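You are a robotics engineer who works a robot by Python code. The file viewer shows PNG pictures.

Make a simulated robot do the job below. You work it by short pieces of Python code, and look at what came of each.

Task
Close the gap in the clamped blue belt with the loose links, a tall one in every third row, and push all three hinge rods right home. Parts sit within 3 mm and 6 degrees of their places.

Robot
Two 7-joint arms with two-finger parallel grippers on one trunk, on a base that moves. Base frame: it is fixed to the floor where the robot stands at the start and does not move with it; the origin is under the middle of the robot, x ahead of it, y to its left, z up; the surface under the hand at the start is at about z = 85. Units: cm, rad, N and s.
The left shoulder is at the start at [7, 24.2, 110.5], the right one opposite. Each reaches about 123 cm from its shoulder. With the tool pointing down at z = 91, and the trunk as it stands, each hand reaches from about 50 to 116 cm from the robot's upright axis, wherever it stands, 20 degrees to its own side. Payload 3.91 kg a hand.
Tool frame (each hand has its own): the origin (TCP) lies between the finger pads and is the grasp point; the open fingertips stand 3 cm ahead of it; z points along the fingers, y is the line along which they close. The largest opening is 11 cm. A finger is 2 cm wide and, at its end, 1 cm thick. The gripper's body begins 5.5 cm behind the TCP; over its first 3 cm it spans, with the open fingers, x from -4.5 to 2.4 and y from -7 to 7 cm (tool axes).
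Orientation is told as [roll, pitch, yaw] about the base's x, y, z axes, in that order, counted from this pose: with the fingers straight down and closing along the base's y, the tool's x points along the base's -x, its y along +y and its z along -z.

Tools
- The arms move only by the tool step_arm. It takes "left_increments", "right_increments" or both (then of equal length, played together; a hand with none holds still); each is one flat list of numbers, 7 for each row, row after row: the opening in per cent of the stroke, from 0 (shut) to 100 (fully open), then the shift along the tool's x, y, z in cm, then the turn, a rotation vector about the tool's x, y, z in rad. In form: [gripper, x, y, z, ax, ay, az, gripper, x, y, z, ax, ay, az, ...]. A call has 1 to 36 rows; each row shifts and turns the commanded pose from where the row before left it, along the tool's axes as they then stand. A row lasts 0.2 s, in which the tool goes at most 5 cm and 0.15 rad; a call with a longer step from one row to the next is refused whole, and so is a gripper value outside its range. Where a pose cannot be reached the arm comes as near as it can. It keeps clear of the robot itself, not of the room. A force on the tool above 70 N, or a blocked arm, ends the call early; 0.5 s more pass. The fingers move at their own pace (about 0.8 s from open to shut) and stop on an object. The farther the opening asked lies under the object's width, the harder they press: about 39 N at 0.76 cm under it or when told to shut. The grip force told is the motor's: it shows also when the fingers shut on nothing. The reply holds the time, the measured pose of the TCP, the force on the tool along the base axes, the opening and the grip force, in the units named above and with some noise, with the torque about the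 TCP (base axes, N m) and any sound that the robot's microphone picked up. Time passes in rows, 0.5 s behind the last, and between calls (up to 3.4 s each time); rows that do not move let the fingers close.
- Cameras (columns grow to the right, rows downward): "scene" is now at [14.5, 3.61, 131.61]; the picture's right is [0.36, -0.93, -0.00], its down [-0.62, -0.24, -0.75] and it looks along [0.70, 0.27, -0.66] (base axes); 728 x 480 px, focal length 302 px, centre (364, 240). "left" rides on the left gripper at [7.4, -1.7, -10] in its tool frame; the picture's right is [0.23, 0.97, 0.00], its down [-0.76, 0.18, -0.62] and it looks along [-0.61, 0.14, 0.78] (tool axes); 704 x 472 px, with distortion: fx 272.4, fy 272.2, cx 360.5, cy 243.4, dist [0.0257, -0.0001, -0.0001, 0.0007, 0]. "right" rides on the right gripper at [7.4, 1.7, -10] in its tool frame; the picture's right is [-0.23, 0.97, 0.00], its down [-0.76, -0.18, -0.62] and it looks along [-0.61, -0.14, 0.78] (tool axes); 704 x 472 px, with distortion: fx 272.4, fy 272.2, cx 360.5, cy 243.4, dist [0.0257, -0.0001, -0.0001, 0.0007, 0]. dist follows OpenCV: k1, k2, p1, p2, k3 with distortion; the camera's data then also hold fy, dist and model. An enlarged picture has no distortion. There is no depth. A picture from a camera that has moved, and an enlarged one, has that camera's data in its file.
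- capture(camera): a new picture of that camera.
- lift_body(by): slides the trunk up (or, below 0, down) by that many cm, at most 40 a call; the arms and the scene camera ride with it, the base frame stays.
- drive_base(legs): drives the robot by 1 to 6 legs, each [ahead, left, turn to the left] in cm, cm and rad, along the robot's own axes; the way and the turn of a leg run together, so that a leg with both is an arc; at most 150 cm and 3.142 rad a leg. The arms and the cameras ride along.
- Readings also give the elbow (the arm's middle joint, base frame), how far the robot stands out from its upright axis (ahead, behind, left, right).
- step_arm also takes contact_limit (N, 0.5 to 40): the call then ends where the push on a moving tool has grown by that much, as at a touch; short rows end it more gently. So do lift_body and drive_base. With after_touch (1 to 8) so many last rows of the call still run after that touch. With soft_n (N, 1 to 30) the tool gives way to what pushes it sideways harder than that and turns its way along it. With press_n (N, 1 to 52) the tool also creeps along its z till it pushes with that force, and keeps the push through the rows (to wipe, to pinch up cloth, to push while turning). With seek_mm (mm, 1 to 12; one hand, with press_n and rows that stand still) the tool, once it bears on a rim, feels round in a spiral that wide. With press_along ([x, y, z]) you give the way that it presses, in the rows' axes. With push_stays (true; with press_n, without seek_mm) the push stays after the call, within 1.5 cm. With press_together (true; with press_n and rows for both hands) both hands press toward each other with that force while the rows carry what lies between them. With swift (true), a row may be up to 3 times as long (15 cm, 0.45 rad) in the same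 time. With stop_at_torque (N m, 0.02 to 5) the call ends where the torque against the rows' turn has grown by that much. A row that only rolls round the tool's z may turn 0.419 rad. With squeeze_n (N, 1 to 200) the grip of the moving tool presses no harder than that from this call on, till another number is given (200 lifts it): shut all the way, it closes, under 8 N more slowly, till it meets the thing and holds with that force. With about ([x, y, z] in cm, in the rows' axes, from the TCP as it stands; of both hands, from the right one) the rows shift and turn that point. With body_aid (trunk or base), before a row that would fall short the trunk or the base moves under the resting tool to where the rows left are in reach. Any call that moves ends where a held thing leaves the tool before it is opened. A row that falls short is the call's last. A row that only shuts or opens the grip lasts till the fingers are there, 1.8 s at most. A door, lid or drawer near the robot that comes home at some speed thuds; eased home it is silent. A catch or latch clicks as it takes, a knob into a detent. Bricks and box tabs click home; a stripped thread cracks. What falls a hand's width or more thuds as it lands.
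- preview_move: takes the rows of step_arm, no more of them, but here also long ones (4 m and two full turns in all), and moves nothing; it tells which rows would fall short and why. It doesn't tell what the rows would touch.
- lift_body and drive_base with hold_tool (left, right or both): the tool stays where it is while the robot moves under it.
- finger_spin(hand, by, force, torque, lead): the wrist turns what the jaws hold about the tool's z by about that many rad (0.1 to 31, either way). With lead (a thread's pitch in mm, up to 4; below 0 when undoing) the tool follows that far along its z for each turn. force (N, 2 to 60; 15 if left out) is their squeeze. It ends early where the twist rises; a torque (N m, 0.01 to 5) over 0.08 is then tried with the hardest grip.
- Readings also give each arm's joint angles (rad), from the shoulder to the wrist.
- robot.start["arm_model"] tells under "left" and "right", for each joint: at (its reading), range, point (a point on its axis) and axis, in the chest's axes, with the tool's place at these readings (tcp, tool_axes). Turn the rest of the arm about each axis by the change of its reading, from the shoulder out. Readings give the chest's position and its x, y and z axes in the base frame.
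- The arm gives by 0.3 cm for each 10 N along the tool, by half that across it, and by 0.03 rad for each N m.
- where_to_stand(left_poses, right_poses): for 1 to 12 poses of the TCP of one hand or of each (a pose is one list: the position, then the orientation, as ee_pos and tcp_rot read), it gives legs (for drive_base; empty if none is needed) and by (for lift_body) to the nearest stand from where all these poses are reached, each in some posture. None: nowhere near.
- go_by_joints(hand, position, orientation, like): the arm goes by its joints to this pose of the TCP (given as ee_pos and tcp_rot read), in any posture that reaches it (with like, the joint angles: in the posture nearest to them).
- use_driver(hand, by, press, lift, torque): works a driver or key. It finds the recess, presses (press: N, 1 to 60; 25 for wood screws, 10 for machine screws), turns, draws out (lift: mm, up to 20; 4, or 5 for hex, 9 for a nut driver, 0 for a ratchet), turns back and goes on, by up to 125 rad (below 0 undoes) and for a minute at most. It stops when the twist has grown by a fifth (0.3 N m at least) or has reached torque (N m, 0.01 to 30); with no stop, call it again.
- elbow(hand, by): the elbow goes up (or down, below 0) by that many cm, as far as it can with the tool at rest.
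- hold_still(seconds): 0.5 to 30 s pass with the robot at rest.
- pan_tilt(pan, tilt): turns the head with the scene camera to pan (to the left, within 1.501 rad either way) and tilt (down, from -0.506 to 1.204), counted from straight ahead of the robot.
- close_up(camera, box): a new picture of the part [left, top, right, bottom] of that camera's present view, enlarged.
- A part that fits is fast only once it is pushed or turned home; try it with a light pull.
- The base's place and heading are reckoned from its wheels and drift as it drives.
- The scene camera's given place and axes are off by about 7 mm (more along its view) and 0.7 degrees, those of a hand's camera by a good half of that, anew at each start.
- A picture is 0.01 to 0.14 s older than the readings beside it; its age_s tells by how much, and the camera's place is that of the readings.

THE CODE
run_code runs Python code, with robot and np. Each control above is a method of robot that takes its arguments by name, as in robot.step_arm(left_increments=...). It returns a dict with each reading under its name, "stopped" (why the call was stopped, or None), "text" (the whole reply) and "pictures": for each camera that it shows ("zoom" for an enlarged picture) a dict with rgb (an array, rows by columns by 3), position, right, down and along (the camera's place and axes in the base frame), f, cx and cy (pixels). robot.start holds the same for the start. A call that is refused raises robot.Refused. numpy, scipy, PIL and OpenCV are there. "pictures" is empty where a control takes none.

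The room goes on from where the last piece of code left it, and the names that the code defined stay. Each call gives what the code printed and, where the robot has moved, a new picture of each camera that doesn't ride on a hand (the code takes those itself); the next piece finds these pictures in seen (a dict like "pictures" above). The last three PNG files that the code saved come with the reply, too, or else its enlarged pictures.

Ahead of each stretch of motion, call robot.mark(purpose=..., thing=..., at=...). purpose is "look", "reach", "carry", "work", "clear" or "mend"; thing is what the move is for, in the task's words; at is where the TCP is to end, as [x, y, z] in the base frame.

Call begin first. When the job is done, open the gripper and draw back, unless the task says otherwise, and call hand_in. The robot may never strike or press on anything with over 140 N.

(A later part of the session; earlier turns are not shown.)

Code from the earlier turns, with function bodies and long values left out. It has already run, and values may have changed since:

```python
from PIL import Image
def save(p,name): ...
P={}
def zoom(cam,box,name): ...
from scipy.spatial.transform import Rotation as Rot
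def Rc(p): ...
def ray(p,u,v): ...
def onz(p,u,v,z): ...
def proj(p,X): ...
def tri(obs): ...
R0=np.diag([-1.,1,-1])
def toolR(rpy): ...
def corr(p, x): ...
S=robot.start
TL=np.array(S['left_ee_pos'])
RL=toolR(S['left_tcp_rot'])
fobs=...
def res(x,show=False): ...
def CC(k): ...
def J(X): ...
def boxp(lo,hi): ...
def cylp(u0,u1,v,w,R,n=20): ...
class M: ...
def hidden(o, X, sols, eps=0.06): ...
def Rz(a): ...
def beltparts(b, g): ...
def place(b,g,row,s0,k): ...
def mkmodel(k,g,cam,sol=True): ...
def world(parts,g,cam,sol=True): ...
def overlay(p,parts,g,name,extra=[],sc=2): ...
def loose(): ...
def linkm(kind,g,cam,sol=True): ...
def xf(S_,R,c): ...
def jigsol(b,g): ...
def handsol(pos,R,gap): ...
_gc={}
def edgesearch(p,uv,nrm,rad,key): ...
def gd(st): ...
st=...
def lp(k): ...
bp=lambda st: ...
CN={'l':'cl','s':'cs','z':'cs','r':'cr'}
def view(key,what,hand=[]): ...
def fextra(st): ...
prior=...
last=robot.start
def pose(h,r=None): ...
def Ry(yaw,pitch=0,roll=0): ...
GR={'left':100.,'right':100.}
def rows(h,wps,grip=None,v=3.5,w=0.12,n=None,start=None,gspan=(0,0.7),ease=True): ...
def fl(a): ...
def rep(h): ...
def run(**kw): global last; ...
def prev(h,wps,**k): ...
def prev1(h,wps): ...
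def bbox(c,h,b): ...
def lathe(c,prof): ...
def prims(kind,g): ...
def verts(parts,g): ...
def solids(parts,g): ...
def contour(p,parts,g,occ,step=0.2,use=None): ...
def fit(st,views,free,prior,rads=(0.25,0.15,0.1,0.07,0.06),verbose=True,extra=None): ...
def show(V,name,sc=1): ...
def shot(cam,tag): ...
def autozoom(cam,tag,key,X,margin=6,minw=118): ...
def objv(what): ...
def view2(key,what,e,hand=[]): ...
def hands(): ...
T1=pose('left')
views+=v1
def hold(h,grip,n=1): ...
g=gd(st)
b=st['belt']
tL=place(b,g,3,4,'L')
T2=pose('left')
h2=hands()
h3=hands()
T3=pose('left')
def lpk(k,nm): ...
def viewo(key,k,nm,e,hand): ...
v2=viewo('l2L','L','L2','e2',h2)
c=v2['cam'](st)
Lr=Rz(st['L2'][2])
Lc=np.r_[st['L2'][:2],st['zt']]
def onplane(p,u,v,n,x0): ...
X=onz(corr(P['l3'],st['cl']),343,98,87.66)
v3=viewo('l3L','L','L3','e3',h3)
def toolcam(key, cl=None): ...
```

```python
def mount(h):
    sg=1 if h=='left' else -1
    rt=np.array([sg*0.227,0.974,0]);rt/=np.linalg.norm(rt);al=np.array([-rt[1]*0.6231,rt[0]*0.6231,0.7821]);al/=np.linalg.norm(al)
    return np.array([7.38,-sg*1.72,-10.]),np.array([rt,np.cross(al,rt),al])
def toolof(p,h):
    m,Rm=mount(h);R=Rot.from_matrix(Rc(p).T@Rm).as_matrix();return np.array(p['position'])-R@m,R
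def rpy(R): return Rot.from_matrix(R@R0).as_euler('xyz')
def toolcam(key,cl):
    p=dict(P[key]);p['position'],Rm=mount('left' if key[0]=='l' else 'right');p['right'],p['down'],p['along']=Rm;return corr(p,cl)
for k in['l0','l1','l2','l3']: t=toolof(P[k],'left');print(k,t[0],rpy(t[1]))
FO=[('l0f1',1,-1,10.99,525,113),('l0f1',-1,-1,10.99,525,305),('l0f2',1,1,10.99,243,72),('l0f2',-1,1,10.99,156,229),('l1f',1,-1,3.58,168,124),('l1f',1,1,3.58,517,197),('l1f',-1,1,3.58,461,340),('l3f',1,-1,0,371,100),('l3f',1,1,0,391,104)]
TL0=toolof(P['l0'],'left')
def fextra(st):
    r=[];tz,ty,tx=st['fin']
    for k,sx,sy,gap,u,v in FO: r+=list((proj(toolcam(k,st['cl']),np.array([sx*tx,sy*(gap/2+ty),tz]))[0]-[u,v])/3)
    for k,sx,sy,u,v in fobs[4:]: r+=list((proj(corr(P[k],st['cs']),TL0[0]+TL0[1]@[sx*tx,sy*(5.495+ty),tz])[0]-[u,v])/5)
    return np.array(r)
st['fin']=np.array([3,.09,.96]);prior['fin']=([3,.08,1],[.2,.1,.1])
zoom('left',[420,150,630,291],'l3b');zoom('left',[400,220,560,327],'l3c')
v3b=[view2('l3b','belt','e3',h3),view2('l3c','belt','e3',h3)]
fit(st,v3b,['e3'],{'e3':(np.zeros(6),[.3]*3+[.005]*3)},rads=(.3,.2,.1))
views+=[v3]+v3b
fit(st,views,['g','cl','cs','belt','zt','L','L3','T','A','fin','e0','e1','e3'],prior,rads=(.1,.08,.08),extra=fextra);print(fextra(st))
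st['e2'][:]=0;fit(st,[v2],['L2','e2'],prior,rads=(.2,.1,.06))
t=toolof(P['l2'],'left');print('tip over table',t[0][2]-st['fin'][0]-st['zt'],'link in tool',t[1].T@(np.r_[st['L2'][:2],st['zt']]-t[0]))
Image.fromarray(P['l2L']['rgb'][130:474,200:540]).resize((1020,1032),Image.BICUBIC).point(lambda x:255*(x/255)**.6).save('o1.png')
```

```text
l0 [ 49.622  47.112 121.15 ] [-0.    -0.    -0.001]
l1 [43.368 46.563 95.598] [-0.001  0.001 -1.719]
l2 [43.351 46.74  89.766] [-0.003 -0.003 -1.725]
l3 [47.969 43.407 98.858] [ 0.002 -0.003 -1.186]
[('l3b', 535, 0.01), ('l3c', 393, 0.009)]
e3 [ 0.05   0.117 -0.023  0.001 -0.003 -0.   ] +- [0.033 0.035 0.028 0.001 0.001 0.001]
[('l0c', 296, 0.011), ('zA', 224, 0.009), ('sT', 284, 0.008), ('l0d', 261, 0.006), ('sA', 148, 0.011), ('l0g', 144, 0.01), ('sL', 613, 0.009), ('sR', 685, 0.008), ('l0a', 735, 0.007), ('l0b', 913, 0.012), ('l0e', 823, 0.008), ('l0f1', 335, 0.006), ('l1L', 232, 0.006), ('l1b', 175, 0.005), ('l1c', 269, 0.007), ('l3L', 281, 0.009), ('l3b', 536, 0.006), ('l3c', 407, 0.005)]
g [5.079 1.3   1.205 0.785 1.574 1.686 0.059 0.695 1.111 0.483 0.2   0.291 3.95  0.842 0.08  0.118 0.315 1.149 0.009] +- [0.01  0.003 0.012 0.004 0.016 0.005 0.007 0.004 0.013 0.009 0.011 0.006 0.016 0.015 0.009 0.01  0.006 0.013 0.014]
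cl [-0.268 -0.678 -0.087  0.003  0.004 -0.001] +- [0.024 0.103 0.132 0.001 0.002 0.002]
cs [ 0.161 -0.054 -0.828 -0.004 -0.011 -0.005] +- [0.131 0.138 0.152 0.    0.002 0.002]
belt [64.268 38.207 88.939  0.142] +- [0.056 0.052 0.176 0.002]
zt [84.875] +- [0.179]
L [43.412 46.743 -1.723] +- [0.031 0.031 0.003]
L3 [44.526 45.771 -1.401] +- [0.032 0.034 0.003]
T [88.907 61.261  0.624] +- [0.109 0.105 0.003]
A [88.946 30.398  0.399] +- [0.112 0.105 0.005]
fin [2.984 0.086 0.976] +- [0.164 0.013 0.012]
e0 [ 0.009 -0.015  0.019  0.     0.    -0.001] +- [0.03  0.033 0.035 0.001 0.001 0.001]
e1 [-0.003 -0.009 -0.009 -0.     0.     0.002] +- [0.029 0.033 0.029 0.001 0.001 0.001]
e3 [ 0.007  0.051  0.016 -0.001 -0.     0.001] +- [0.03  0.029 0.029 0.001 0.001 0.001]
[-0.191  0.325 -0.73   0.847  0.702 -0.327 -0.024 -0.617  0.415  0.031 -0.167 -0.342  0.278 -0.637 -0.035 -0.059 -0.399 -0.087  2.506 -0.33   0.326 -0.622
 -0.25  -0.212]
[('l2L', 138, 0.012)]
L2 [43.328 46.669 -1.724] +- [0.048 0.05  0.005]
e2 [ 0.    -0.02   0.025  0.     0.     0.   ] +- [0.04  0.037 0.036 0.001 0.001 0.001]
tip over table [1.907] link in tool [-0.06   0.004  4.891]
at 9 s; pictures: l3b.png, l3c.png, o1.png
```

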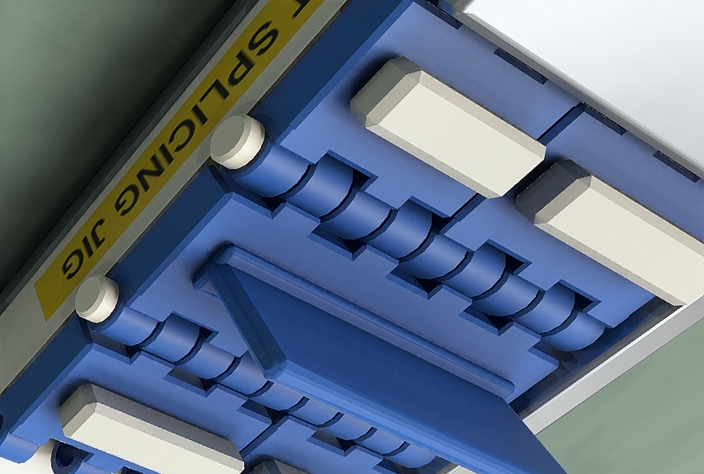

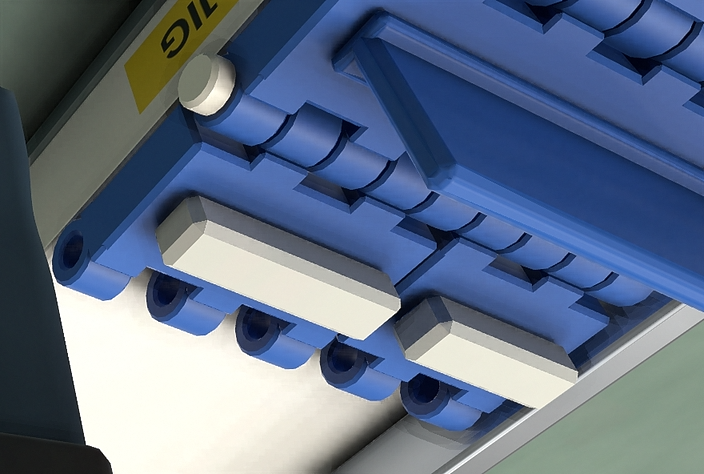

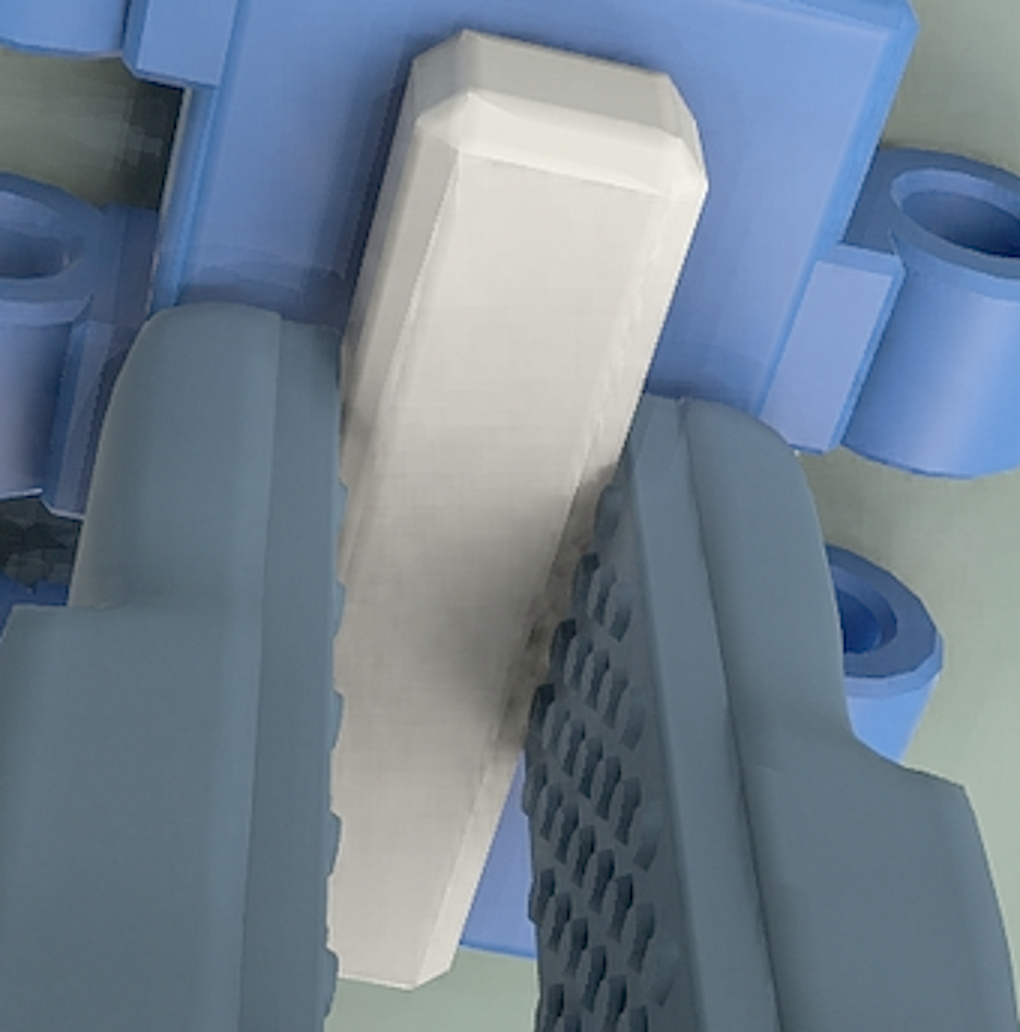

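```python
def cur(h,tag=None):
    p=robot.capture(camera=h)['pictures'][h]
    if tag:P[tag]=p
    return toolof(p,h)
def hands():
    return sum([handsol(*cur(h),last[h+'_finger_gap']) for h in('left','right')],[])
robot.mark(purpose='mend',thing='long low link',at=[44.53,45.77,89.5])
y=st['L3'][2];x0=st['L3'][:2]
run(left=rows('left',[([*(x0+[.5,-.35]),94.5],Ry(y+.03)),([*x0,90.9],Ry(y))],grip=23,gspan=(0,.35),start=cur('left'),v=2.5))
t=cur('left','l4');print(t[0],rpy(t[1]));h4=hands()
autozoom('left','l4','l4L',np.vstack(verts(lpk('L','L3')(st),gd(st))))
st['L4']=st['L3'].copy();v4=viewo('l4L','L','L4','e4',h4);fit(st,[v4],['L4','e4'],prior,rads=(.3,.2,.1,.06));show(v4,'o1.png')
```

```text
left t 10.6 pos [44.61, 45.69, 91.0] rot [-0.003, 0.002, -1.405] F [0.3, 0.3, 0.1] M [0.0, 0.0, 0.04] gap 2.52 0.0 stop None
  > left joints allow a turn about the tool's z of: [2.269, -3.491]
[44.467 45.558 91.008] [-0.005  0.002 -1.405]
[('l4L', 168, 0.009)]
L4 [44.406 45.668 -1.402] +- [0.048 0.049 0.004]
e4 [ 0.    -0.021  0.027  0.     0.     0.   ] +- [0.04  0.037 0.035 0.001 0.001 0.001]
at 11 s; pictures: scene, o1.png
```

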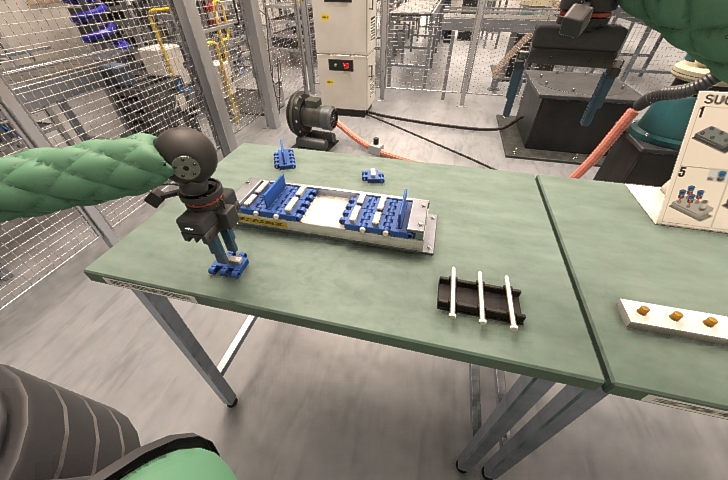

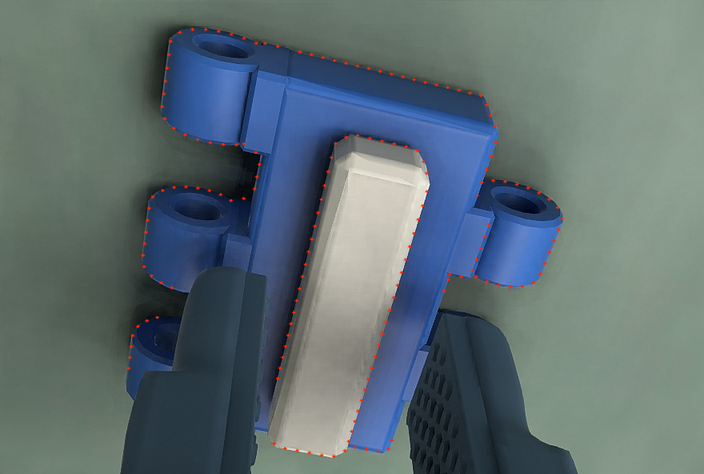

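```python
tg=st['L4']
r_=rows('left',[([tg[0],tg[1],90.0],Ry(tg[2])),([tg[0],tg[1],89.1],Ry(tg[2]))],start=t,n=8,ease=False)
run(left=r_,contact_limit=2.5)
t=cur('left','l5');print(t[0],rpy(t[1]))
autozoom('left','l5','l5L',np.vstack(verts(lpk('L','L3')(st),gd(st))));save(P['l5L'],'o1.png')
```

```text
left t 12.7 pos [44.69, 45.95, 89.5] rot [0.004, 0.003, -1.406] F [-0.4, -0.3, 0.8] M [-0.01, 0.0, -0.01] gap 2.52 0.1 stop stopped in row 8 (left hand): the force on the tool changed by as much as was asked; the commanded pose now lies on the row's line, as far along as the tool got
  > left joints allow a turn about the tool's z of: [2.269, -3.491]
  > stopped in row 8 (left hand): the force on the tool changed by as much as was asked; the commanded pose now lies on the row's line, as far along as the tool got
[44.533 45.804 89.481] [ 0.004  0.003 -1.405]
at 13 s; pictures: scene, o1.png
```

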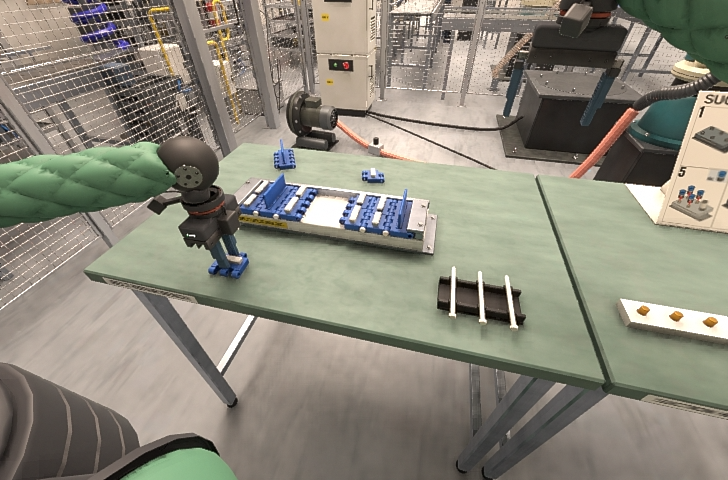

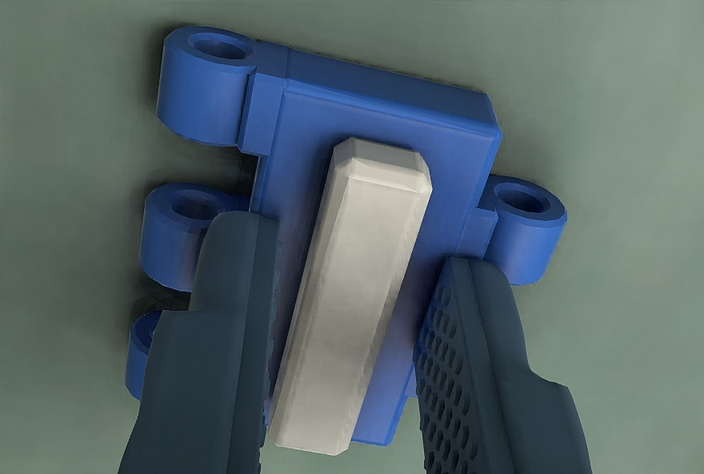

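```python
def inhand(tag,k,nm,init=None,verbose=True,rads=(.3,.2,.1,.06),h='left',sd=None):
    # pose of a held part in the tool frame, from the holding hand's camera
    if nm not in st or init is not None: st[nm]=np.array(init if init is not None else [0,0,4.57,0,0,0.])
    pr=lambda st:[(k,st[nm][:3],Rot.from_rotvec(st[nm][3:]).as_matrix()@R0,nm)]
    t=toolof(P[tag],h);key=tag+nm;autozoom(h,tag,key,np.vstack(verts(pr(st),gd(st)))@t[1].T+t[0],margin=10)
    ho=handsol(np.zeros(3),np.eye(3),last[h+'_finger_gap']);c=CN[tag[0]]
    V=dict(key=key,cam=lambda st:toolcam(key,st[c]),parts=pr,occ=lambda st:ho,deps=[c,'g',nm])
    fit(st,[V],[nm],{nm:(st[nm].copy(),sd or [.5,.2,.5,.02,.05,.02])},rads=rads,verbose=verbose);return V
run(left=hold('left',0,3),squeeze_n=15)
cur('left','l6');inhand('l6','L','hL')
robot.mark(purpose='carry',thing='long low link',at=[tL[0],tL[1],93.5])
run(left=np.array([[0,0,0,-.3,0,0,0],[0,0,0,-.5,0,0,0],[0,0,0,-.3,0,0,0]]))
cur('left','l7');V=inhand('l7','L','hL');show(V,'o1.png')
```

```text
left t 14.2 pos [44.67, 45.92, 89.5] rot [0.004, 0.001, -1.406] F [-0.2, 0.8, 1.9] M [0.0, 0.02, 0.0] gap 1.34 14.5 stop None
  > left joints allow a turn about the tool's z of: [2.269, -3.491]
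[('l6hL', 143, 0.006)]
hL [-0.012 -0.023  4.603  0.005  0.006  0.002] +- [0.028 0.016 0.047 0.009 0.01  0.004]
left t 15.1 pos [44.76, 45.84, 90.67] rot [0.004, 0.001, -1.406] F [-0.5, -0.7, -0.2] M [0.01, 0.04, 0.03] gap 1.34 14.5 stop None
  > left joints allow a turn about the tool's z of: [2.269, -3.491]
[('l7hL', 143, 0.006)]
hL [-0.023 -0.02   4.611  0.005  0.005  0.002] +- [0.026 0.015 0.047 0.009 0.009 0.004]
at 15 s; pictures: scene, o1.png
```

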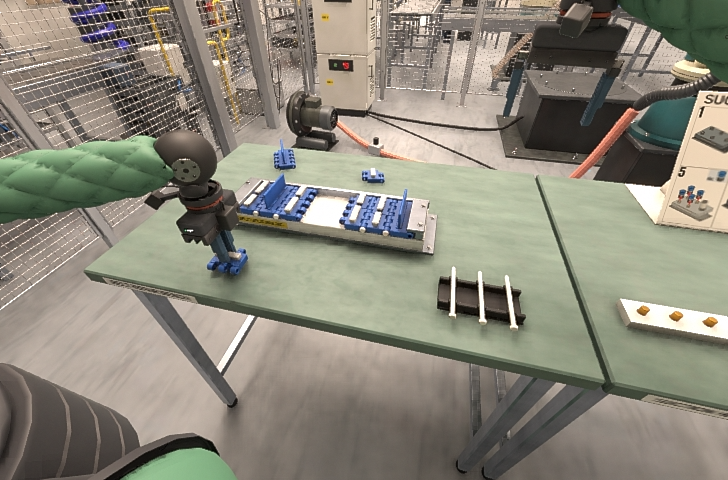

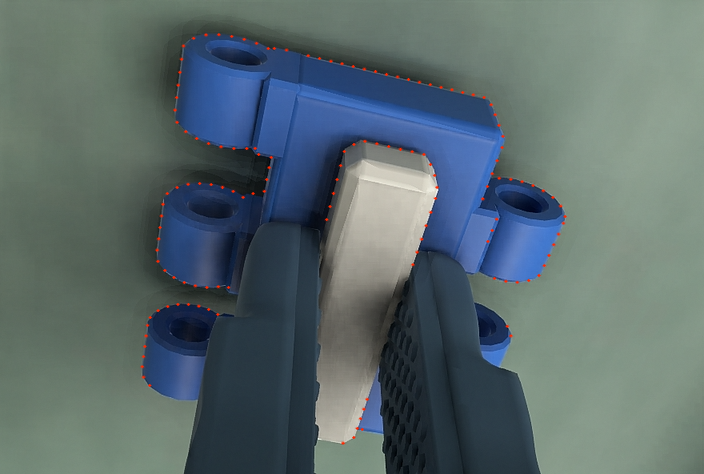

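```python
run(left=rows('left',[([50,39.5,93.5],Ry(-0.25))],start=cur('left'),w=0.11))
cur('left','l8');V=inhand('l8','L','hL');save(P['l8'],'o1.png')
```

```text
left t 18.1 pos [50.15, 39.68, 93.66] rot [0.001, 0.007, -0.251] F [0.1, 0.4, -0.7] M [0.0, 0.04, 0.02] gap 1.34 13.8 stop None
  > left joints allow a turn about the tool's z of: [3.665, -2.269]
[('l8hL', 143, 0.007)]
hL [-0.041 -0.014  4.631  0.004 -0.     0.004] +- [0.027 0.015 0.046 0.009 0.01  0.004]
at 18 s; pictures: scene, o1.png
```

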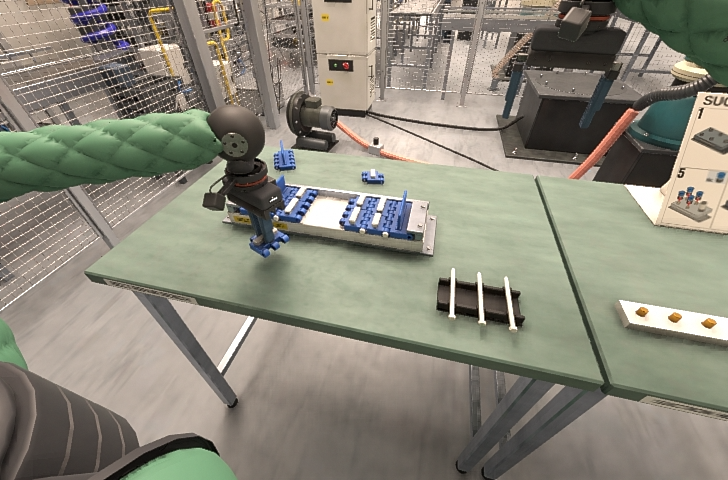

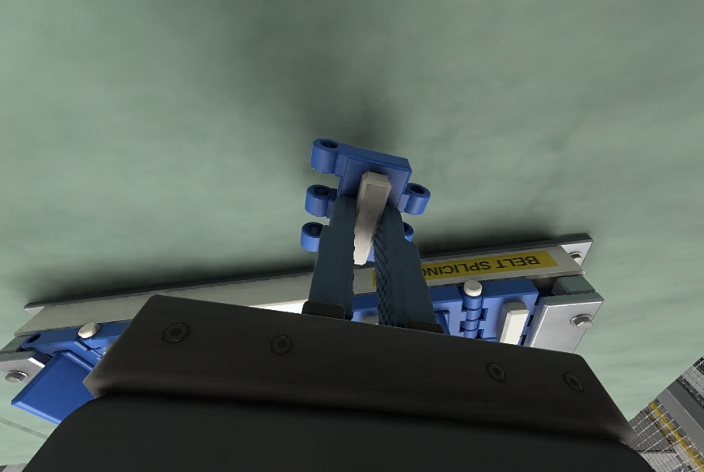

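```python
g=gd(st);b=st['belt'];tL=place(b,g,3,4,'L');print(tL)
run(left=rows('left',[([53,37,97.7],Ry(-0.02)),([63,35.3,98.3],Ry(b[3])),([tL[0],tL[1],97.5],Ry(b[3])),([tL[0],tL[1],95.9],Ry(b[3]))],start=cur('left'),v=2.6,w=0.11))
t=cur('left','l9');print(t[0],rpy(t[1]));V=inhand('l9','L','hL');save(P['l9'],'o1.png');show(V,'o2.png')
```

```text
[67.2   36.06  88.939]
left t 20.6 pos [67.04, 35.9, 96.06] rot [-0.003, -0.003, 0.138] F [0.3, -0.5, -0.5] M [-0.01, 0.01, 0.03] gap 1.34 14.1 stop None
  > left joints allow a turn about the tool's z of: [4.014, -1.92]
[67.04  35.836 96.025] [-0.006 -0.003  0.14 ]
[('l9hL', 142, 0.006)]
hL [-0.036 -0.016  4.633  0.005  0.     0.003] +- [0.026 0.015 0.048 0.009 0.009 0.004]
at 21 s; pictures: scene, o1.png, o2.png
```

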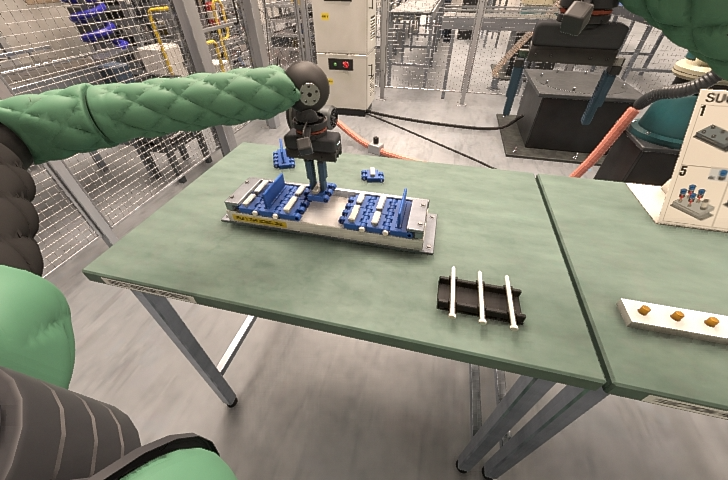

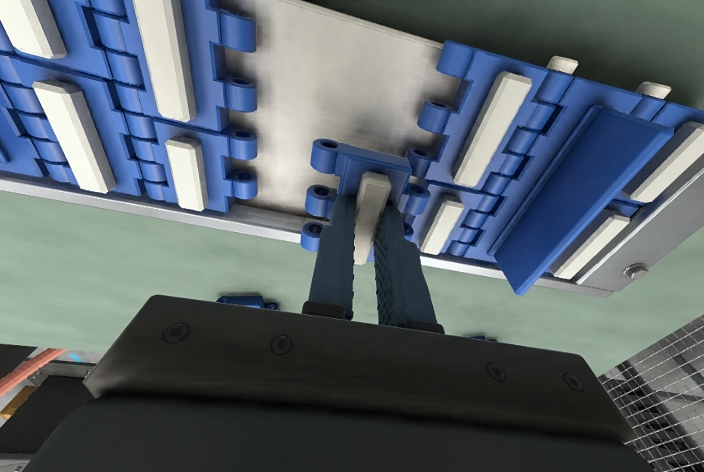

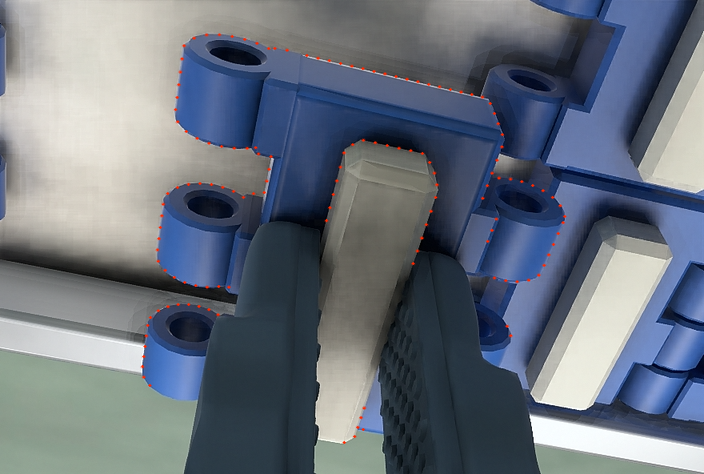

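```python
def heldsol(t,k,nm):
    R=t[1]@Rot.from_rotvec(st[nm][3:]).as_matrix()@R0;c=t[0]+t[1]@st[nm][:3]
    so=solids([(k,c,R,nm)],gd(st))
    for s_ in so: s_[:,3]+=0.08
    return so
PLACED=[]
def allparts(st):
    g=gd(st);b=st['belt'];ps=beltparts(b,g)+[(k,place(b,g,row,s0,k),Rz(b[3]),'new') for k,row,s0 in PLACED];out=[]
    for i,(k,c,R,nm) in enumerate(ps):
        d=st.get('d%d'%i,np.zeros(4));out.append((k,c+R@[d[0],d[1],d[3]],R@Rz(d[2]),'p%d'%i))
    return out
# p0,p1 row0; p2 row1; p3 (near),p4 (far) row2; p5,p6 row5; p7,p8 row6; p9 row7; p10.. placed
def beltview(tag,boxes,occ,cam='left',rads=(.4,.3,.2,.1,.06),loose=()):
    e='e'+tag;st[e]=np.zeros(6);vs=[];c=CN[tag[0]]
    for i,bx in enumerate(boxes):
        key=tag+'b%d'%i;P[key]=robot.close_up(camera=cam,box=bx)['pictures']['zoom'];_gc.pop(key,None)
        vs.append(dict(key=key,cam=(lambda st,key=key:corr(P[key],st[c]+st[e])),parts=allparts,occ=lambda st:jigsol(st['belt'],gd(st))+occ,deps=[e]+['d%d'%j for j in range(13)]))
    pr={e:(np.zeros(6),[.3]*3+[.004]*3)};fit(st,vs,[e],pr,rads=rads,verbose=not loose)
    if loose:
        for j in loose:
            st.setdefault('d%d'%j,np.zeros(4));pr['d%d'%j]=(np.zeros(4),[.1,.2,.03,.02] if j>=10 else [.05,.05,.005,.01])
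        fit(st,vs,[e]+['d%d'%j for j in loose],pr,rads=(.2,.12,.08,.06))
    return vs
def truetool(tag,h='left'):
    # tool pose in the belt's (model) frame, as seen in this view
    c=CN[tag[0]];p=corr(P[tag],st[c]+st['e'+tag]);q=toolcam(tag,st[c]);R=Rc(p).T@Rc(q);R=Rot.from_matrix(R).as_matrix();return p['position']-R@q['position'],R
def offs(tag,k,nm,row,s0):
    t=truetool(tag);b=st['belt'];R=t[1]@Rot.from_rotvec(st[nm][3:]).as_matrix()@R0;c=t[0]+t[1]@st[nm][:3];Rb=Rz(b[3])
    d=Rb.T@(c-place(b,gd(st),row,s0,k));a=Rot.from_matrix(Rb.T@R).as_rotvec();print('offset',d,'tilt',a);return d,a
occ=hands()+heldsol(t,'L','hL')
vs=beltview('l9',[[400,30,620,177],[390,140,590,274],[60,0,280,147],[70,90,280,231]],occ,loose=(3,4,5,6))
offs('l9','L','hL',3,4);show(vs[1],'o1.png');show(vs[0],'o2.png');show(vs[3],'o3.png')
```

```text
[('l9b0', 250, 0.007), ('l9b1', 273, 0.004), ('l9b2', 300, 0.004), ('l9b3', 328, 0.005)]
el9 [ 0.077 -0.018  0.034 -0.002 -0.001  0.002] +- [0.032 0.036 0.012 0.002 0.001 0.001]
d3 [-0.003 -0.003 -0.001  0.002] +- [0.01  0.016 0.002 0.01 ]
d4 [-0.    -0.004 -0.    -0.   ] +- [0.02  0.016 0.004 0.01 ]
d5 [ 0.002  0.011 -0.     0.001] +- [0.011 0.014 0.002 0.01 ]
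d6 [-0.006  0.001 -0.     0.   ] +- [0.013 0.013 0.003 0.01 ]
offset [-0.124 -0.169  2.429] tilt [-0.01  -0.005 -0.007]
at 21 s; pictures: o1.png, o2.png, o3.png
```

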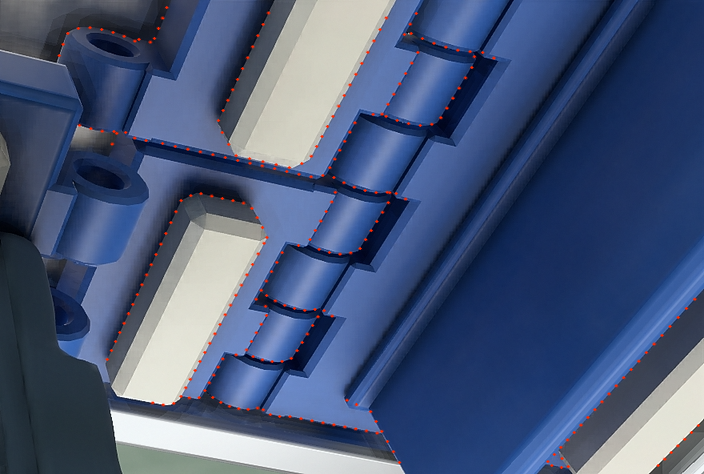

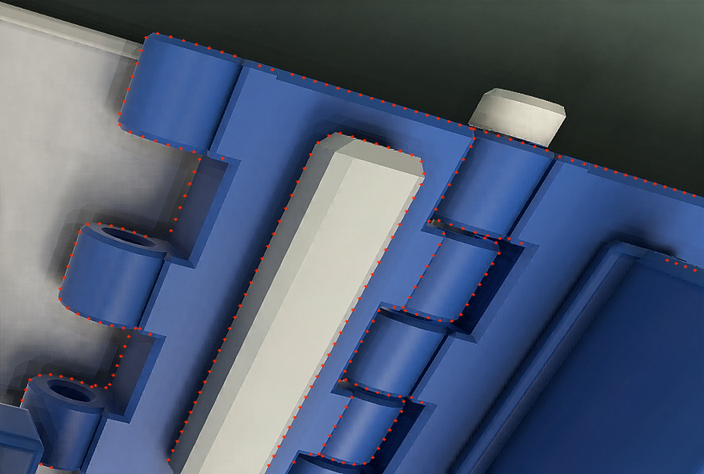

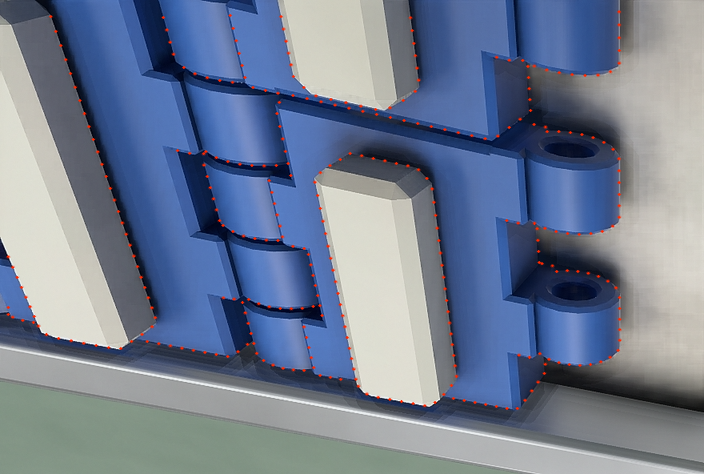

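```python
def nudge(h,d,a=(0,0,0),n=2,about=None,Rt=None):
    # shift d and turn a (belt axes) of a point 'about' (tool frame), as n equal rows
    Rb=Rz(st['belt'][3]);Rt=cur(h)[1] if Rt is None else Rt;dt=Rt.T@Rb@np.array(d,float);at=Rt.T@Rb@np.array(a,float)
    if about is not None: dt=dt-np.cross(at,about)
    return np.array([[GR[h],*(dt/n),*(at/n)]]*n)
BX=[[400,30,620,177],[390,140,590,274],[60,0,280,147],[70,90,280,231]]
def check(tag,k,nm,row,s0,loose=(),bx=None):
    t=cur('left',tag);V=inhand(tag,k,nm,verbose=False,rads=(.12,.08,.06));occ=hands()+heldsol(t,k,nm)
    vs=beltview(tag,bx or BX,occ,loose=loose);print(st[nm],t[0],rpy(t[1]));return offs(tag,k,nm,row,s0),V,vs
run(left=nudge('left',[.124,.169,-.62],[.005,.003,.007],n=3,about=st['hL'][:3]))
(d,a),V,vs=check('l10','L','hL',3,4);show(V,'o1.png')
```

```text
left t 21.6 pos [67.39, 35.95, 95.46] rot [0.003, -0.002, 0.146] F [-0.5, -0.3, -0.6] M [0.01, 0.01, 0.0] gap 1.34 13.6 stop None
  > left joints allow a turn about the tool's z of: [4.014, -1.92]
[('l10b0', 242, 0.006), ('l10b1', 260, 0.004), ('l10b2', 278, 0.004), ('l10b3', 309, 0.005)]
el10 [-0.016 -0.09  -0.017 -0.001 -0.001  0.001] +- [0.02  0.023 0.009 0.002 0.001 0.001]
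[-0.035 -0.014  4.633  0.004  0.001  0.003] [67.269 36.124 95.436] [ 0.003 -0.002  0.147]
offset [0.062 0.007 1.829] tilt [-0.002 -0.002  0.002]
at 22 s; pictures: scene, o1.png
```

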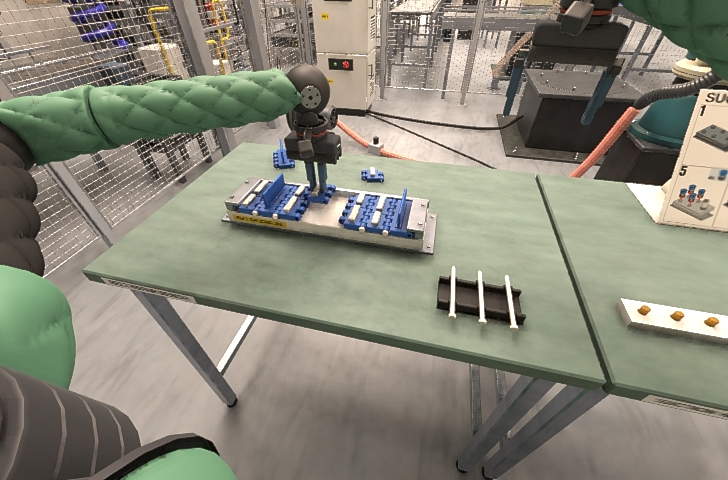

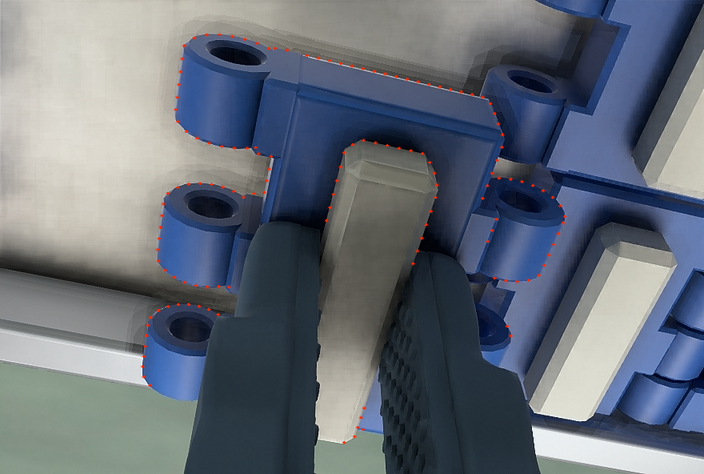

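```python
r_=np.vstack([nudge('left',[-.05,-.005,-.15],n=1),nudge('left',[0,0,-1.9],n=8)])
run(left=r_,contact_limit=3)
(d,a),V,vs=check('l11','L','hL',3,4);show(V,'o1.png')
```

```text
left t 24.1 pos [67.28, 36.27, 93.58] rot [0.0, 0.001, 0.145] F [-0.5, -3.2, -1.1] M [-0.08, -0.02, -0.05] gap 1.34 14.9 stop stopped in row 9 (left hand): the force on the tool changed by as much as was asked; the commanded pose now lies on the row's line, as far along as the tool got
  > left joints allow a turn about the tool's z of: [4.014, -1.92]
  > stopped in row 9 (left hand): the force on the tool changed by as much as was asked; the commanded pose now lies on the row's line, as far along as the tool got
[('l11b0', 209, 0.005), ('l11b1', 218, 0.003), ('l11b2', 200, 0.005), ('l11b3', 278, 0.006)]
el11 [-0.027  0.012 -0.077 -0.001 -0.002  0.001] +- [0.023 0.022 0.01  0.002 0.001 0.001]
[-0.033 -0.014  4.629  0.003  0.001  0.002] [67.234 36.243 93.44 ] [0.002 0.    0.146]
offset [ 0.081  0.105 -0.054] tilt [-0.002  0.001  0.001]
at 24 s; pictures: scene, o1.png
```

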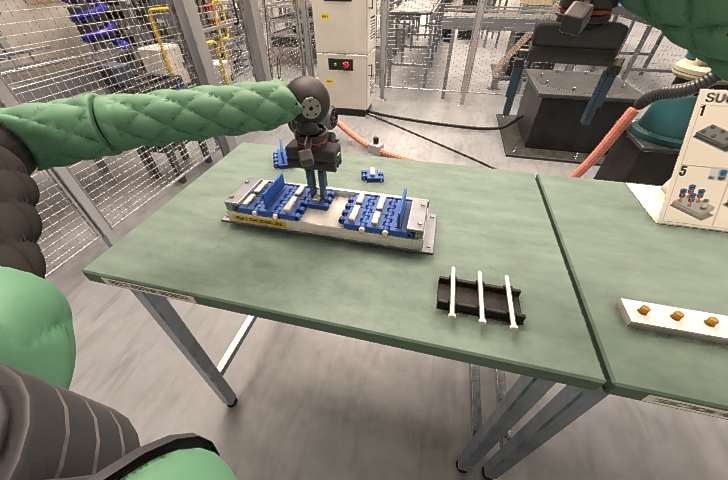

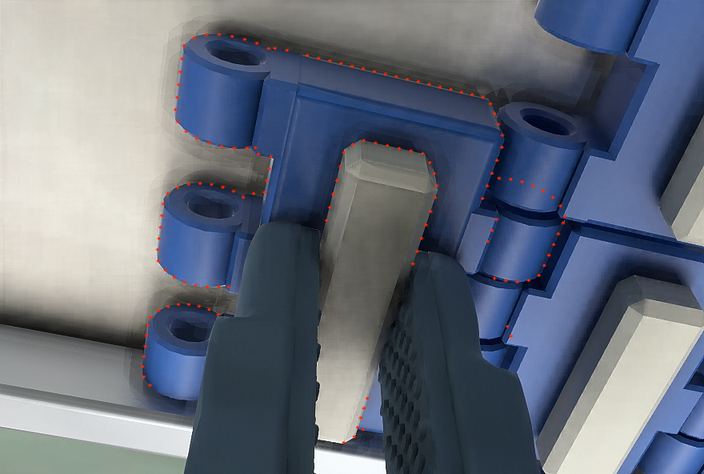

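```python
run(left=nudge('left',[-.05,-.08,0],n=1))
(d,a),V,vs=check('l12','L','hL',3,4)
```

```text
left t 24.4 pos [67.23, 36.23, 93.57] rot [0.003, -0.001, 0.148] F [0.2, -0.3, -0.3] M [0.0, -0.03, 0.0] gap 1.32 14.2 stop None
  > left joints allow a turn about the tool's z of: [4.014, -1.92]
[('l12b0', 205, 0.006), ('l12b1', 220, 0.004), ('l12b2', 201, 0.005), ('l12b3', 278, 0.006)]
el12 [ 0.041 -0.061  0.005 -0.002 -0.002  0.002] +- [0.023 0.022 0.01  0.002 0.001 0.001]
[-0.03  -0.012  4.624  0.001  0.002  0.002] [67.219 36.128 93.533] [0.002 0.    0.15 ]
offset [ 0.035  0.077 -0.057] tilt [0.001 0.    0.003]
at 24 s; pictures: scene, 112_zoom.png, 113_zoom.png, 114_zoom.png
```

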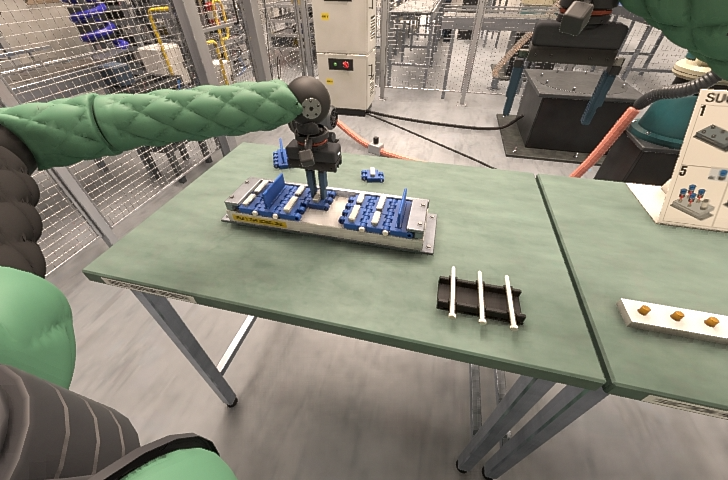

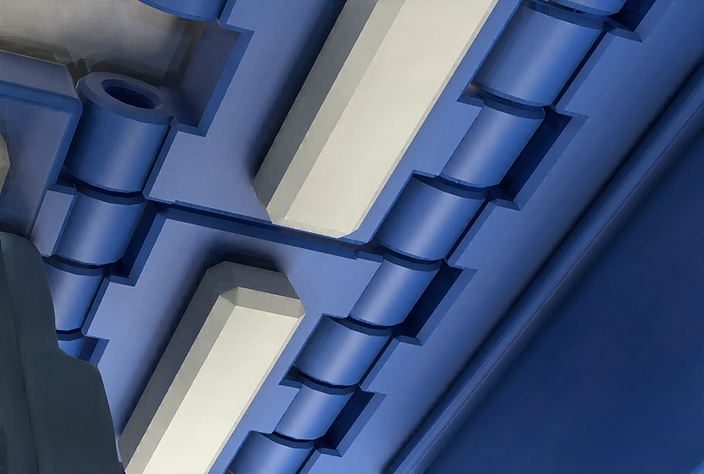

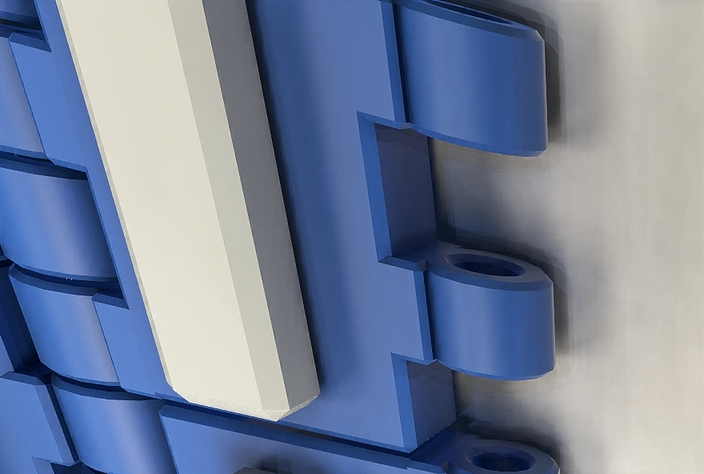

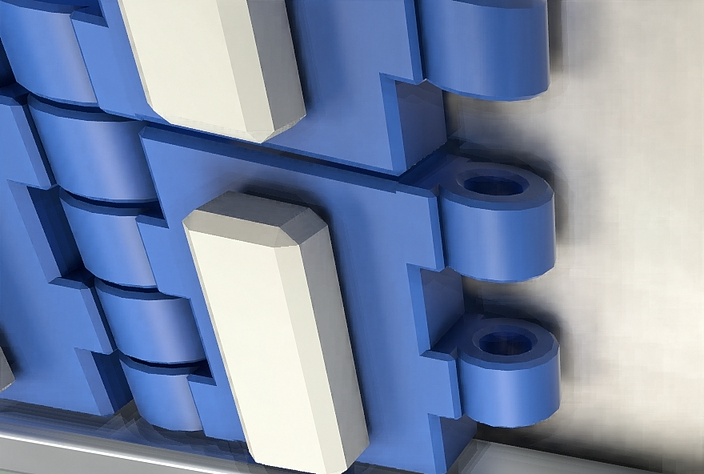

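```python
t=cur('left');robot.mark(purpose='clear',thing='long low link',at=[t[0][0],t[0][1],97])
run(left=hold('left',23,1))
PLACED.append(('L',3,4));st['d10']=np.array([.02,.07,0,0])
A=st['A'];robot.mark(purpose='reach',thing='short low link',at=[A[0],A[1],89.5])
t=cur('left')
run(left=rows('left',[(t[0]+[0,0,2.2],t[1]),(t[0]+[4,-1,4.6],Ry(.19)),([A[0]-3,A[1]+.7,96],Ry(A[2])),([A[0],A[1],93],Ry(A[2])),([A[0],A[1],91.3],Ry(A[2]))],start=t,v=2.8))
t=cur('left','l13');print(t[0],rpy(t[1]))
def locate(tag,k,nm,src):
    st[nm]=st[src].copy();autozoom('left',tag,tag+k,np.vstack(verts(lpk(k,nm)(st),gd(st))),margin=12)
    V=viewo(tag+k,k,nm,'e'+tag,hands());prior['e'+tag]=(np.zeros(6),[.15]*3+[.003]*3)
    fit(st,[V],[nm],prior,rads=(.4,.3,.2,.1));fit(st,[V],[nm,'e'+tag],prior,rads=(.1,.06));tt=truetool(tag)
    print('part in tool',tt[1].T@(np.r_[st[nm][:2],st['zt']]-tt[0]),'yaw diff',st[nm][2]-rpy(tt[1])[2]);return V,tt
V,tt=locate('l13','A','A2','A');show(V,'o1.png')
```

```text
left t 25.6 pos [67.24, 36.11, 93.51] rot [0.001, 0.002, 0.145] F [0.1, -0.1, 0.1] M [0.0, 0.05, -0.02] gap 2.53 0.1 stop None
  > left joints allow a turn about the tool's z of: [4.014, -1.92]
left t 28.7 pos [89.02, 30.24, 91.39] rot [0.003, 0.002, 0.398] F [-0.3, 0.6, -0.7] M [0.04, -0.05, -0.02] gap 2.53 0.0 stop None
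  > left joints allow a turn about the tool's z of: [4.014, -1.92]
[88.935 30.349 91.259] [ 0.003 -0.001  0.397]
[('l13A', 145, 0.007)]
A2 [88.875 30.428  0.4  ] +- [0.011 0.01  0.005]
[('l13A', 144, 0.004)]
A2 [88.893 30.443  0.399] +- [0.158 0.158 0.006]
el13 [ 0.     0.027 -0.034 -0.    -0.    -0.   ] +- [0.15  0.122 0.103 0.003 0.003 0.003]
part in tool [0.011 0.081 6.432] yaw diff 0.002387580152359625
at 29 s; pictures: scene, o1.png
```

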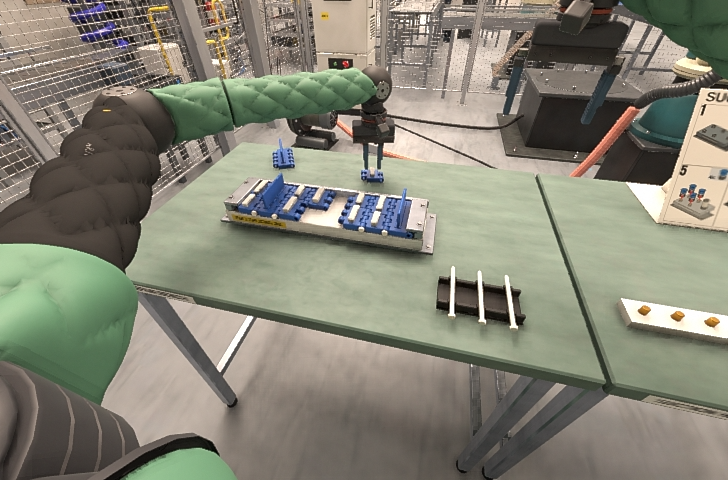

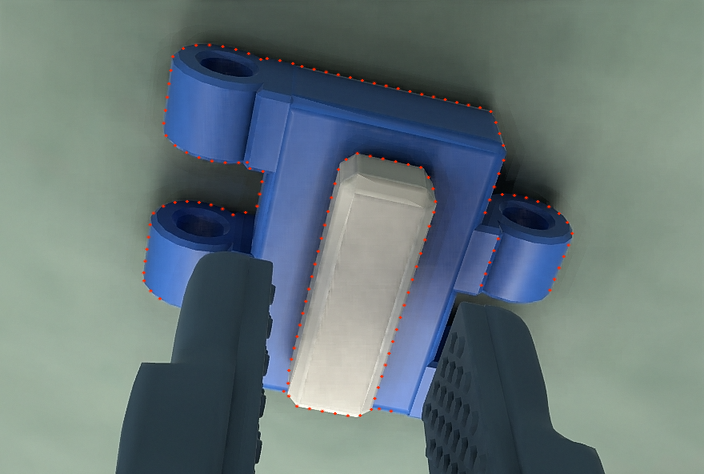

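```python
run(left=np.array([[23,0,.04,.5,0,0,0],[23,0,.02,.5,0,0,0]]+[[23,0,0,.24,0,0,0]]*5),contact_limit=2.5)
run(left=hold('left',0,2),squeeze_n=15)
t=cur('left','l14');print(t[0]);V=inhand('l14','A','hA');show(V,'o1.png')
```

```text
left t 30.8 pos [88.98, 30.45, 89.64] rot [0.003, 0.002, 0.398] F [0.7, -0.6, -0.2] M [0.04, -0.02, 0.04] gap 2.53 0.0 stop stopped in row 7 (left hand): the force on the tool changed by as much as was asked; the commanded pose now lies on the row's line, as far along as the tool got
  > left joints allow a turn about the tool's z of: [4.014, -1.92]
  > stopped in row 7 (left hand): the force on the tool changed by as much as was asked; the commanded pose now lies on the row's line, as far along as the tool got
left t 32.6 pos [89.01, 30.43, 89.67] rot [0.002, 0.003, 0.398] F [0.4, 1.1, 3.1] M [-0.01, -0.04, -0.02] gap 1.37 11.5 stop None
  > left joints allow a turn about the tool's z of: [4.014, -1.92]
[88.922 30.448 89.486]
[('l14hA', 110, 0.005)]
hA [ 0.086 -0.014  4.64   0.002  0.002 -0.001] +- [0.031 0.019 0.055 0.01  0.013 0.006]
at 33 s; pictures: scene, o1.png
```

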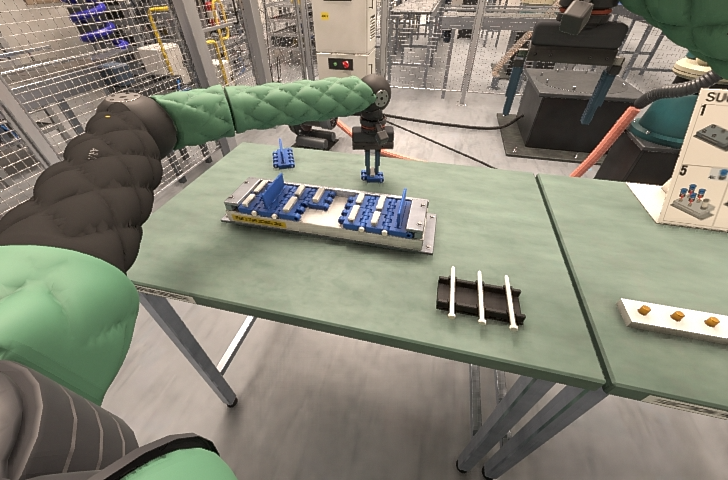

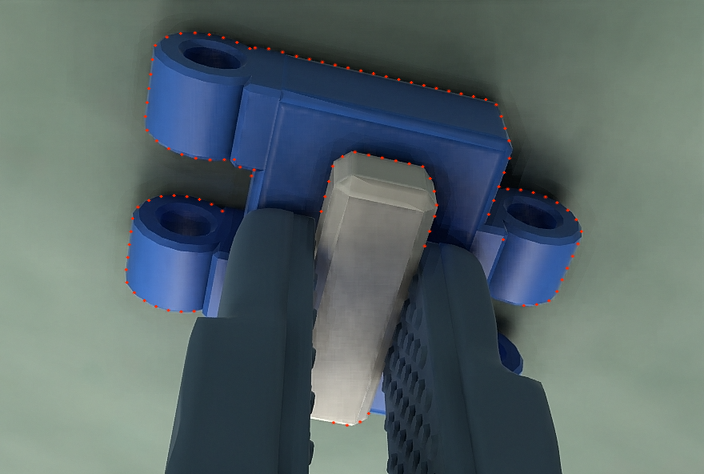

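```python
g=gd(st);b=st['belt'];tA=place(b,g,3,0,'A');x=tA+Rz(b[3])@[st['hA'][0],0,0]
robot.mark(purpose='carry',thing='short low link',at=[x[0],x[1],93.55])
run(left=rows('left',[(t[0]+[0,0,2.5],t[1]),(t[0]+[-6,1.3,8],Ry(.33)),([x[0]+3,x[1],98],Ry(b[3])),([x[0],x[1],97.2],Ry(b[3])),([x[0],x[1],95.75],Ry(b[3]))],start=t,v=2.6,w=0.11))
BX2=[[400,110,620,257],[390,190,590,324],[60,80,280,227],[110,160,320,301]]
(d,a),V,vs=check('l15','A','hA',3,0,bx=BX2,loose=(10,));save(P['l15'],'o1.png');show(V,'o2.png');show(vs[3],'o3.png')
```

```text
left t 36.2 pos [61.57, 35.28, 95.51] rot [0.001, -0.007, 0.138] F [-0.1, 0.4, -0.1] M [0.02, 0.01, 0.03] gap 1.33 15.0 stop None
  > left joints allow a turn about the tool's z of: [4.014, -1.92]
[('l15b0', 253, 0.008), ('l15b1', 270, 0.005), ('l15b2', 364, 0.005), ('l15b3', 352, 0.005)]
el15 [-0.026  0.02  -0.004 -0.001 -0.001  0.   ] +- [0.017 0.023 0.006 0.001 0.001 0.   ]
d10 [ 0.001  0.065  0.003 -0.   ] +- [0.058 0.021 0.01  0.02 ]
[ 0.079 -0.011  4.65   0.003  0.     0.   ] [61.48  35.421 95.505] [ 0.002 -0.004  0.139]
offset [0.075 0.143 1.941] tilt [-0.001 -0.005 -0.003]
at 36 s; pictures: scene, o1.png, o2.png, o3.png
```

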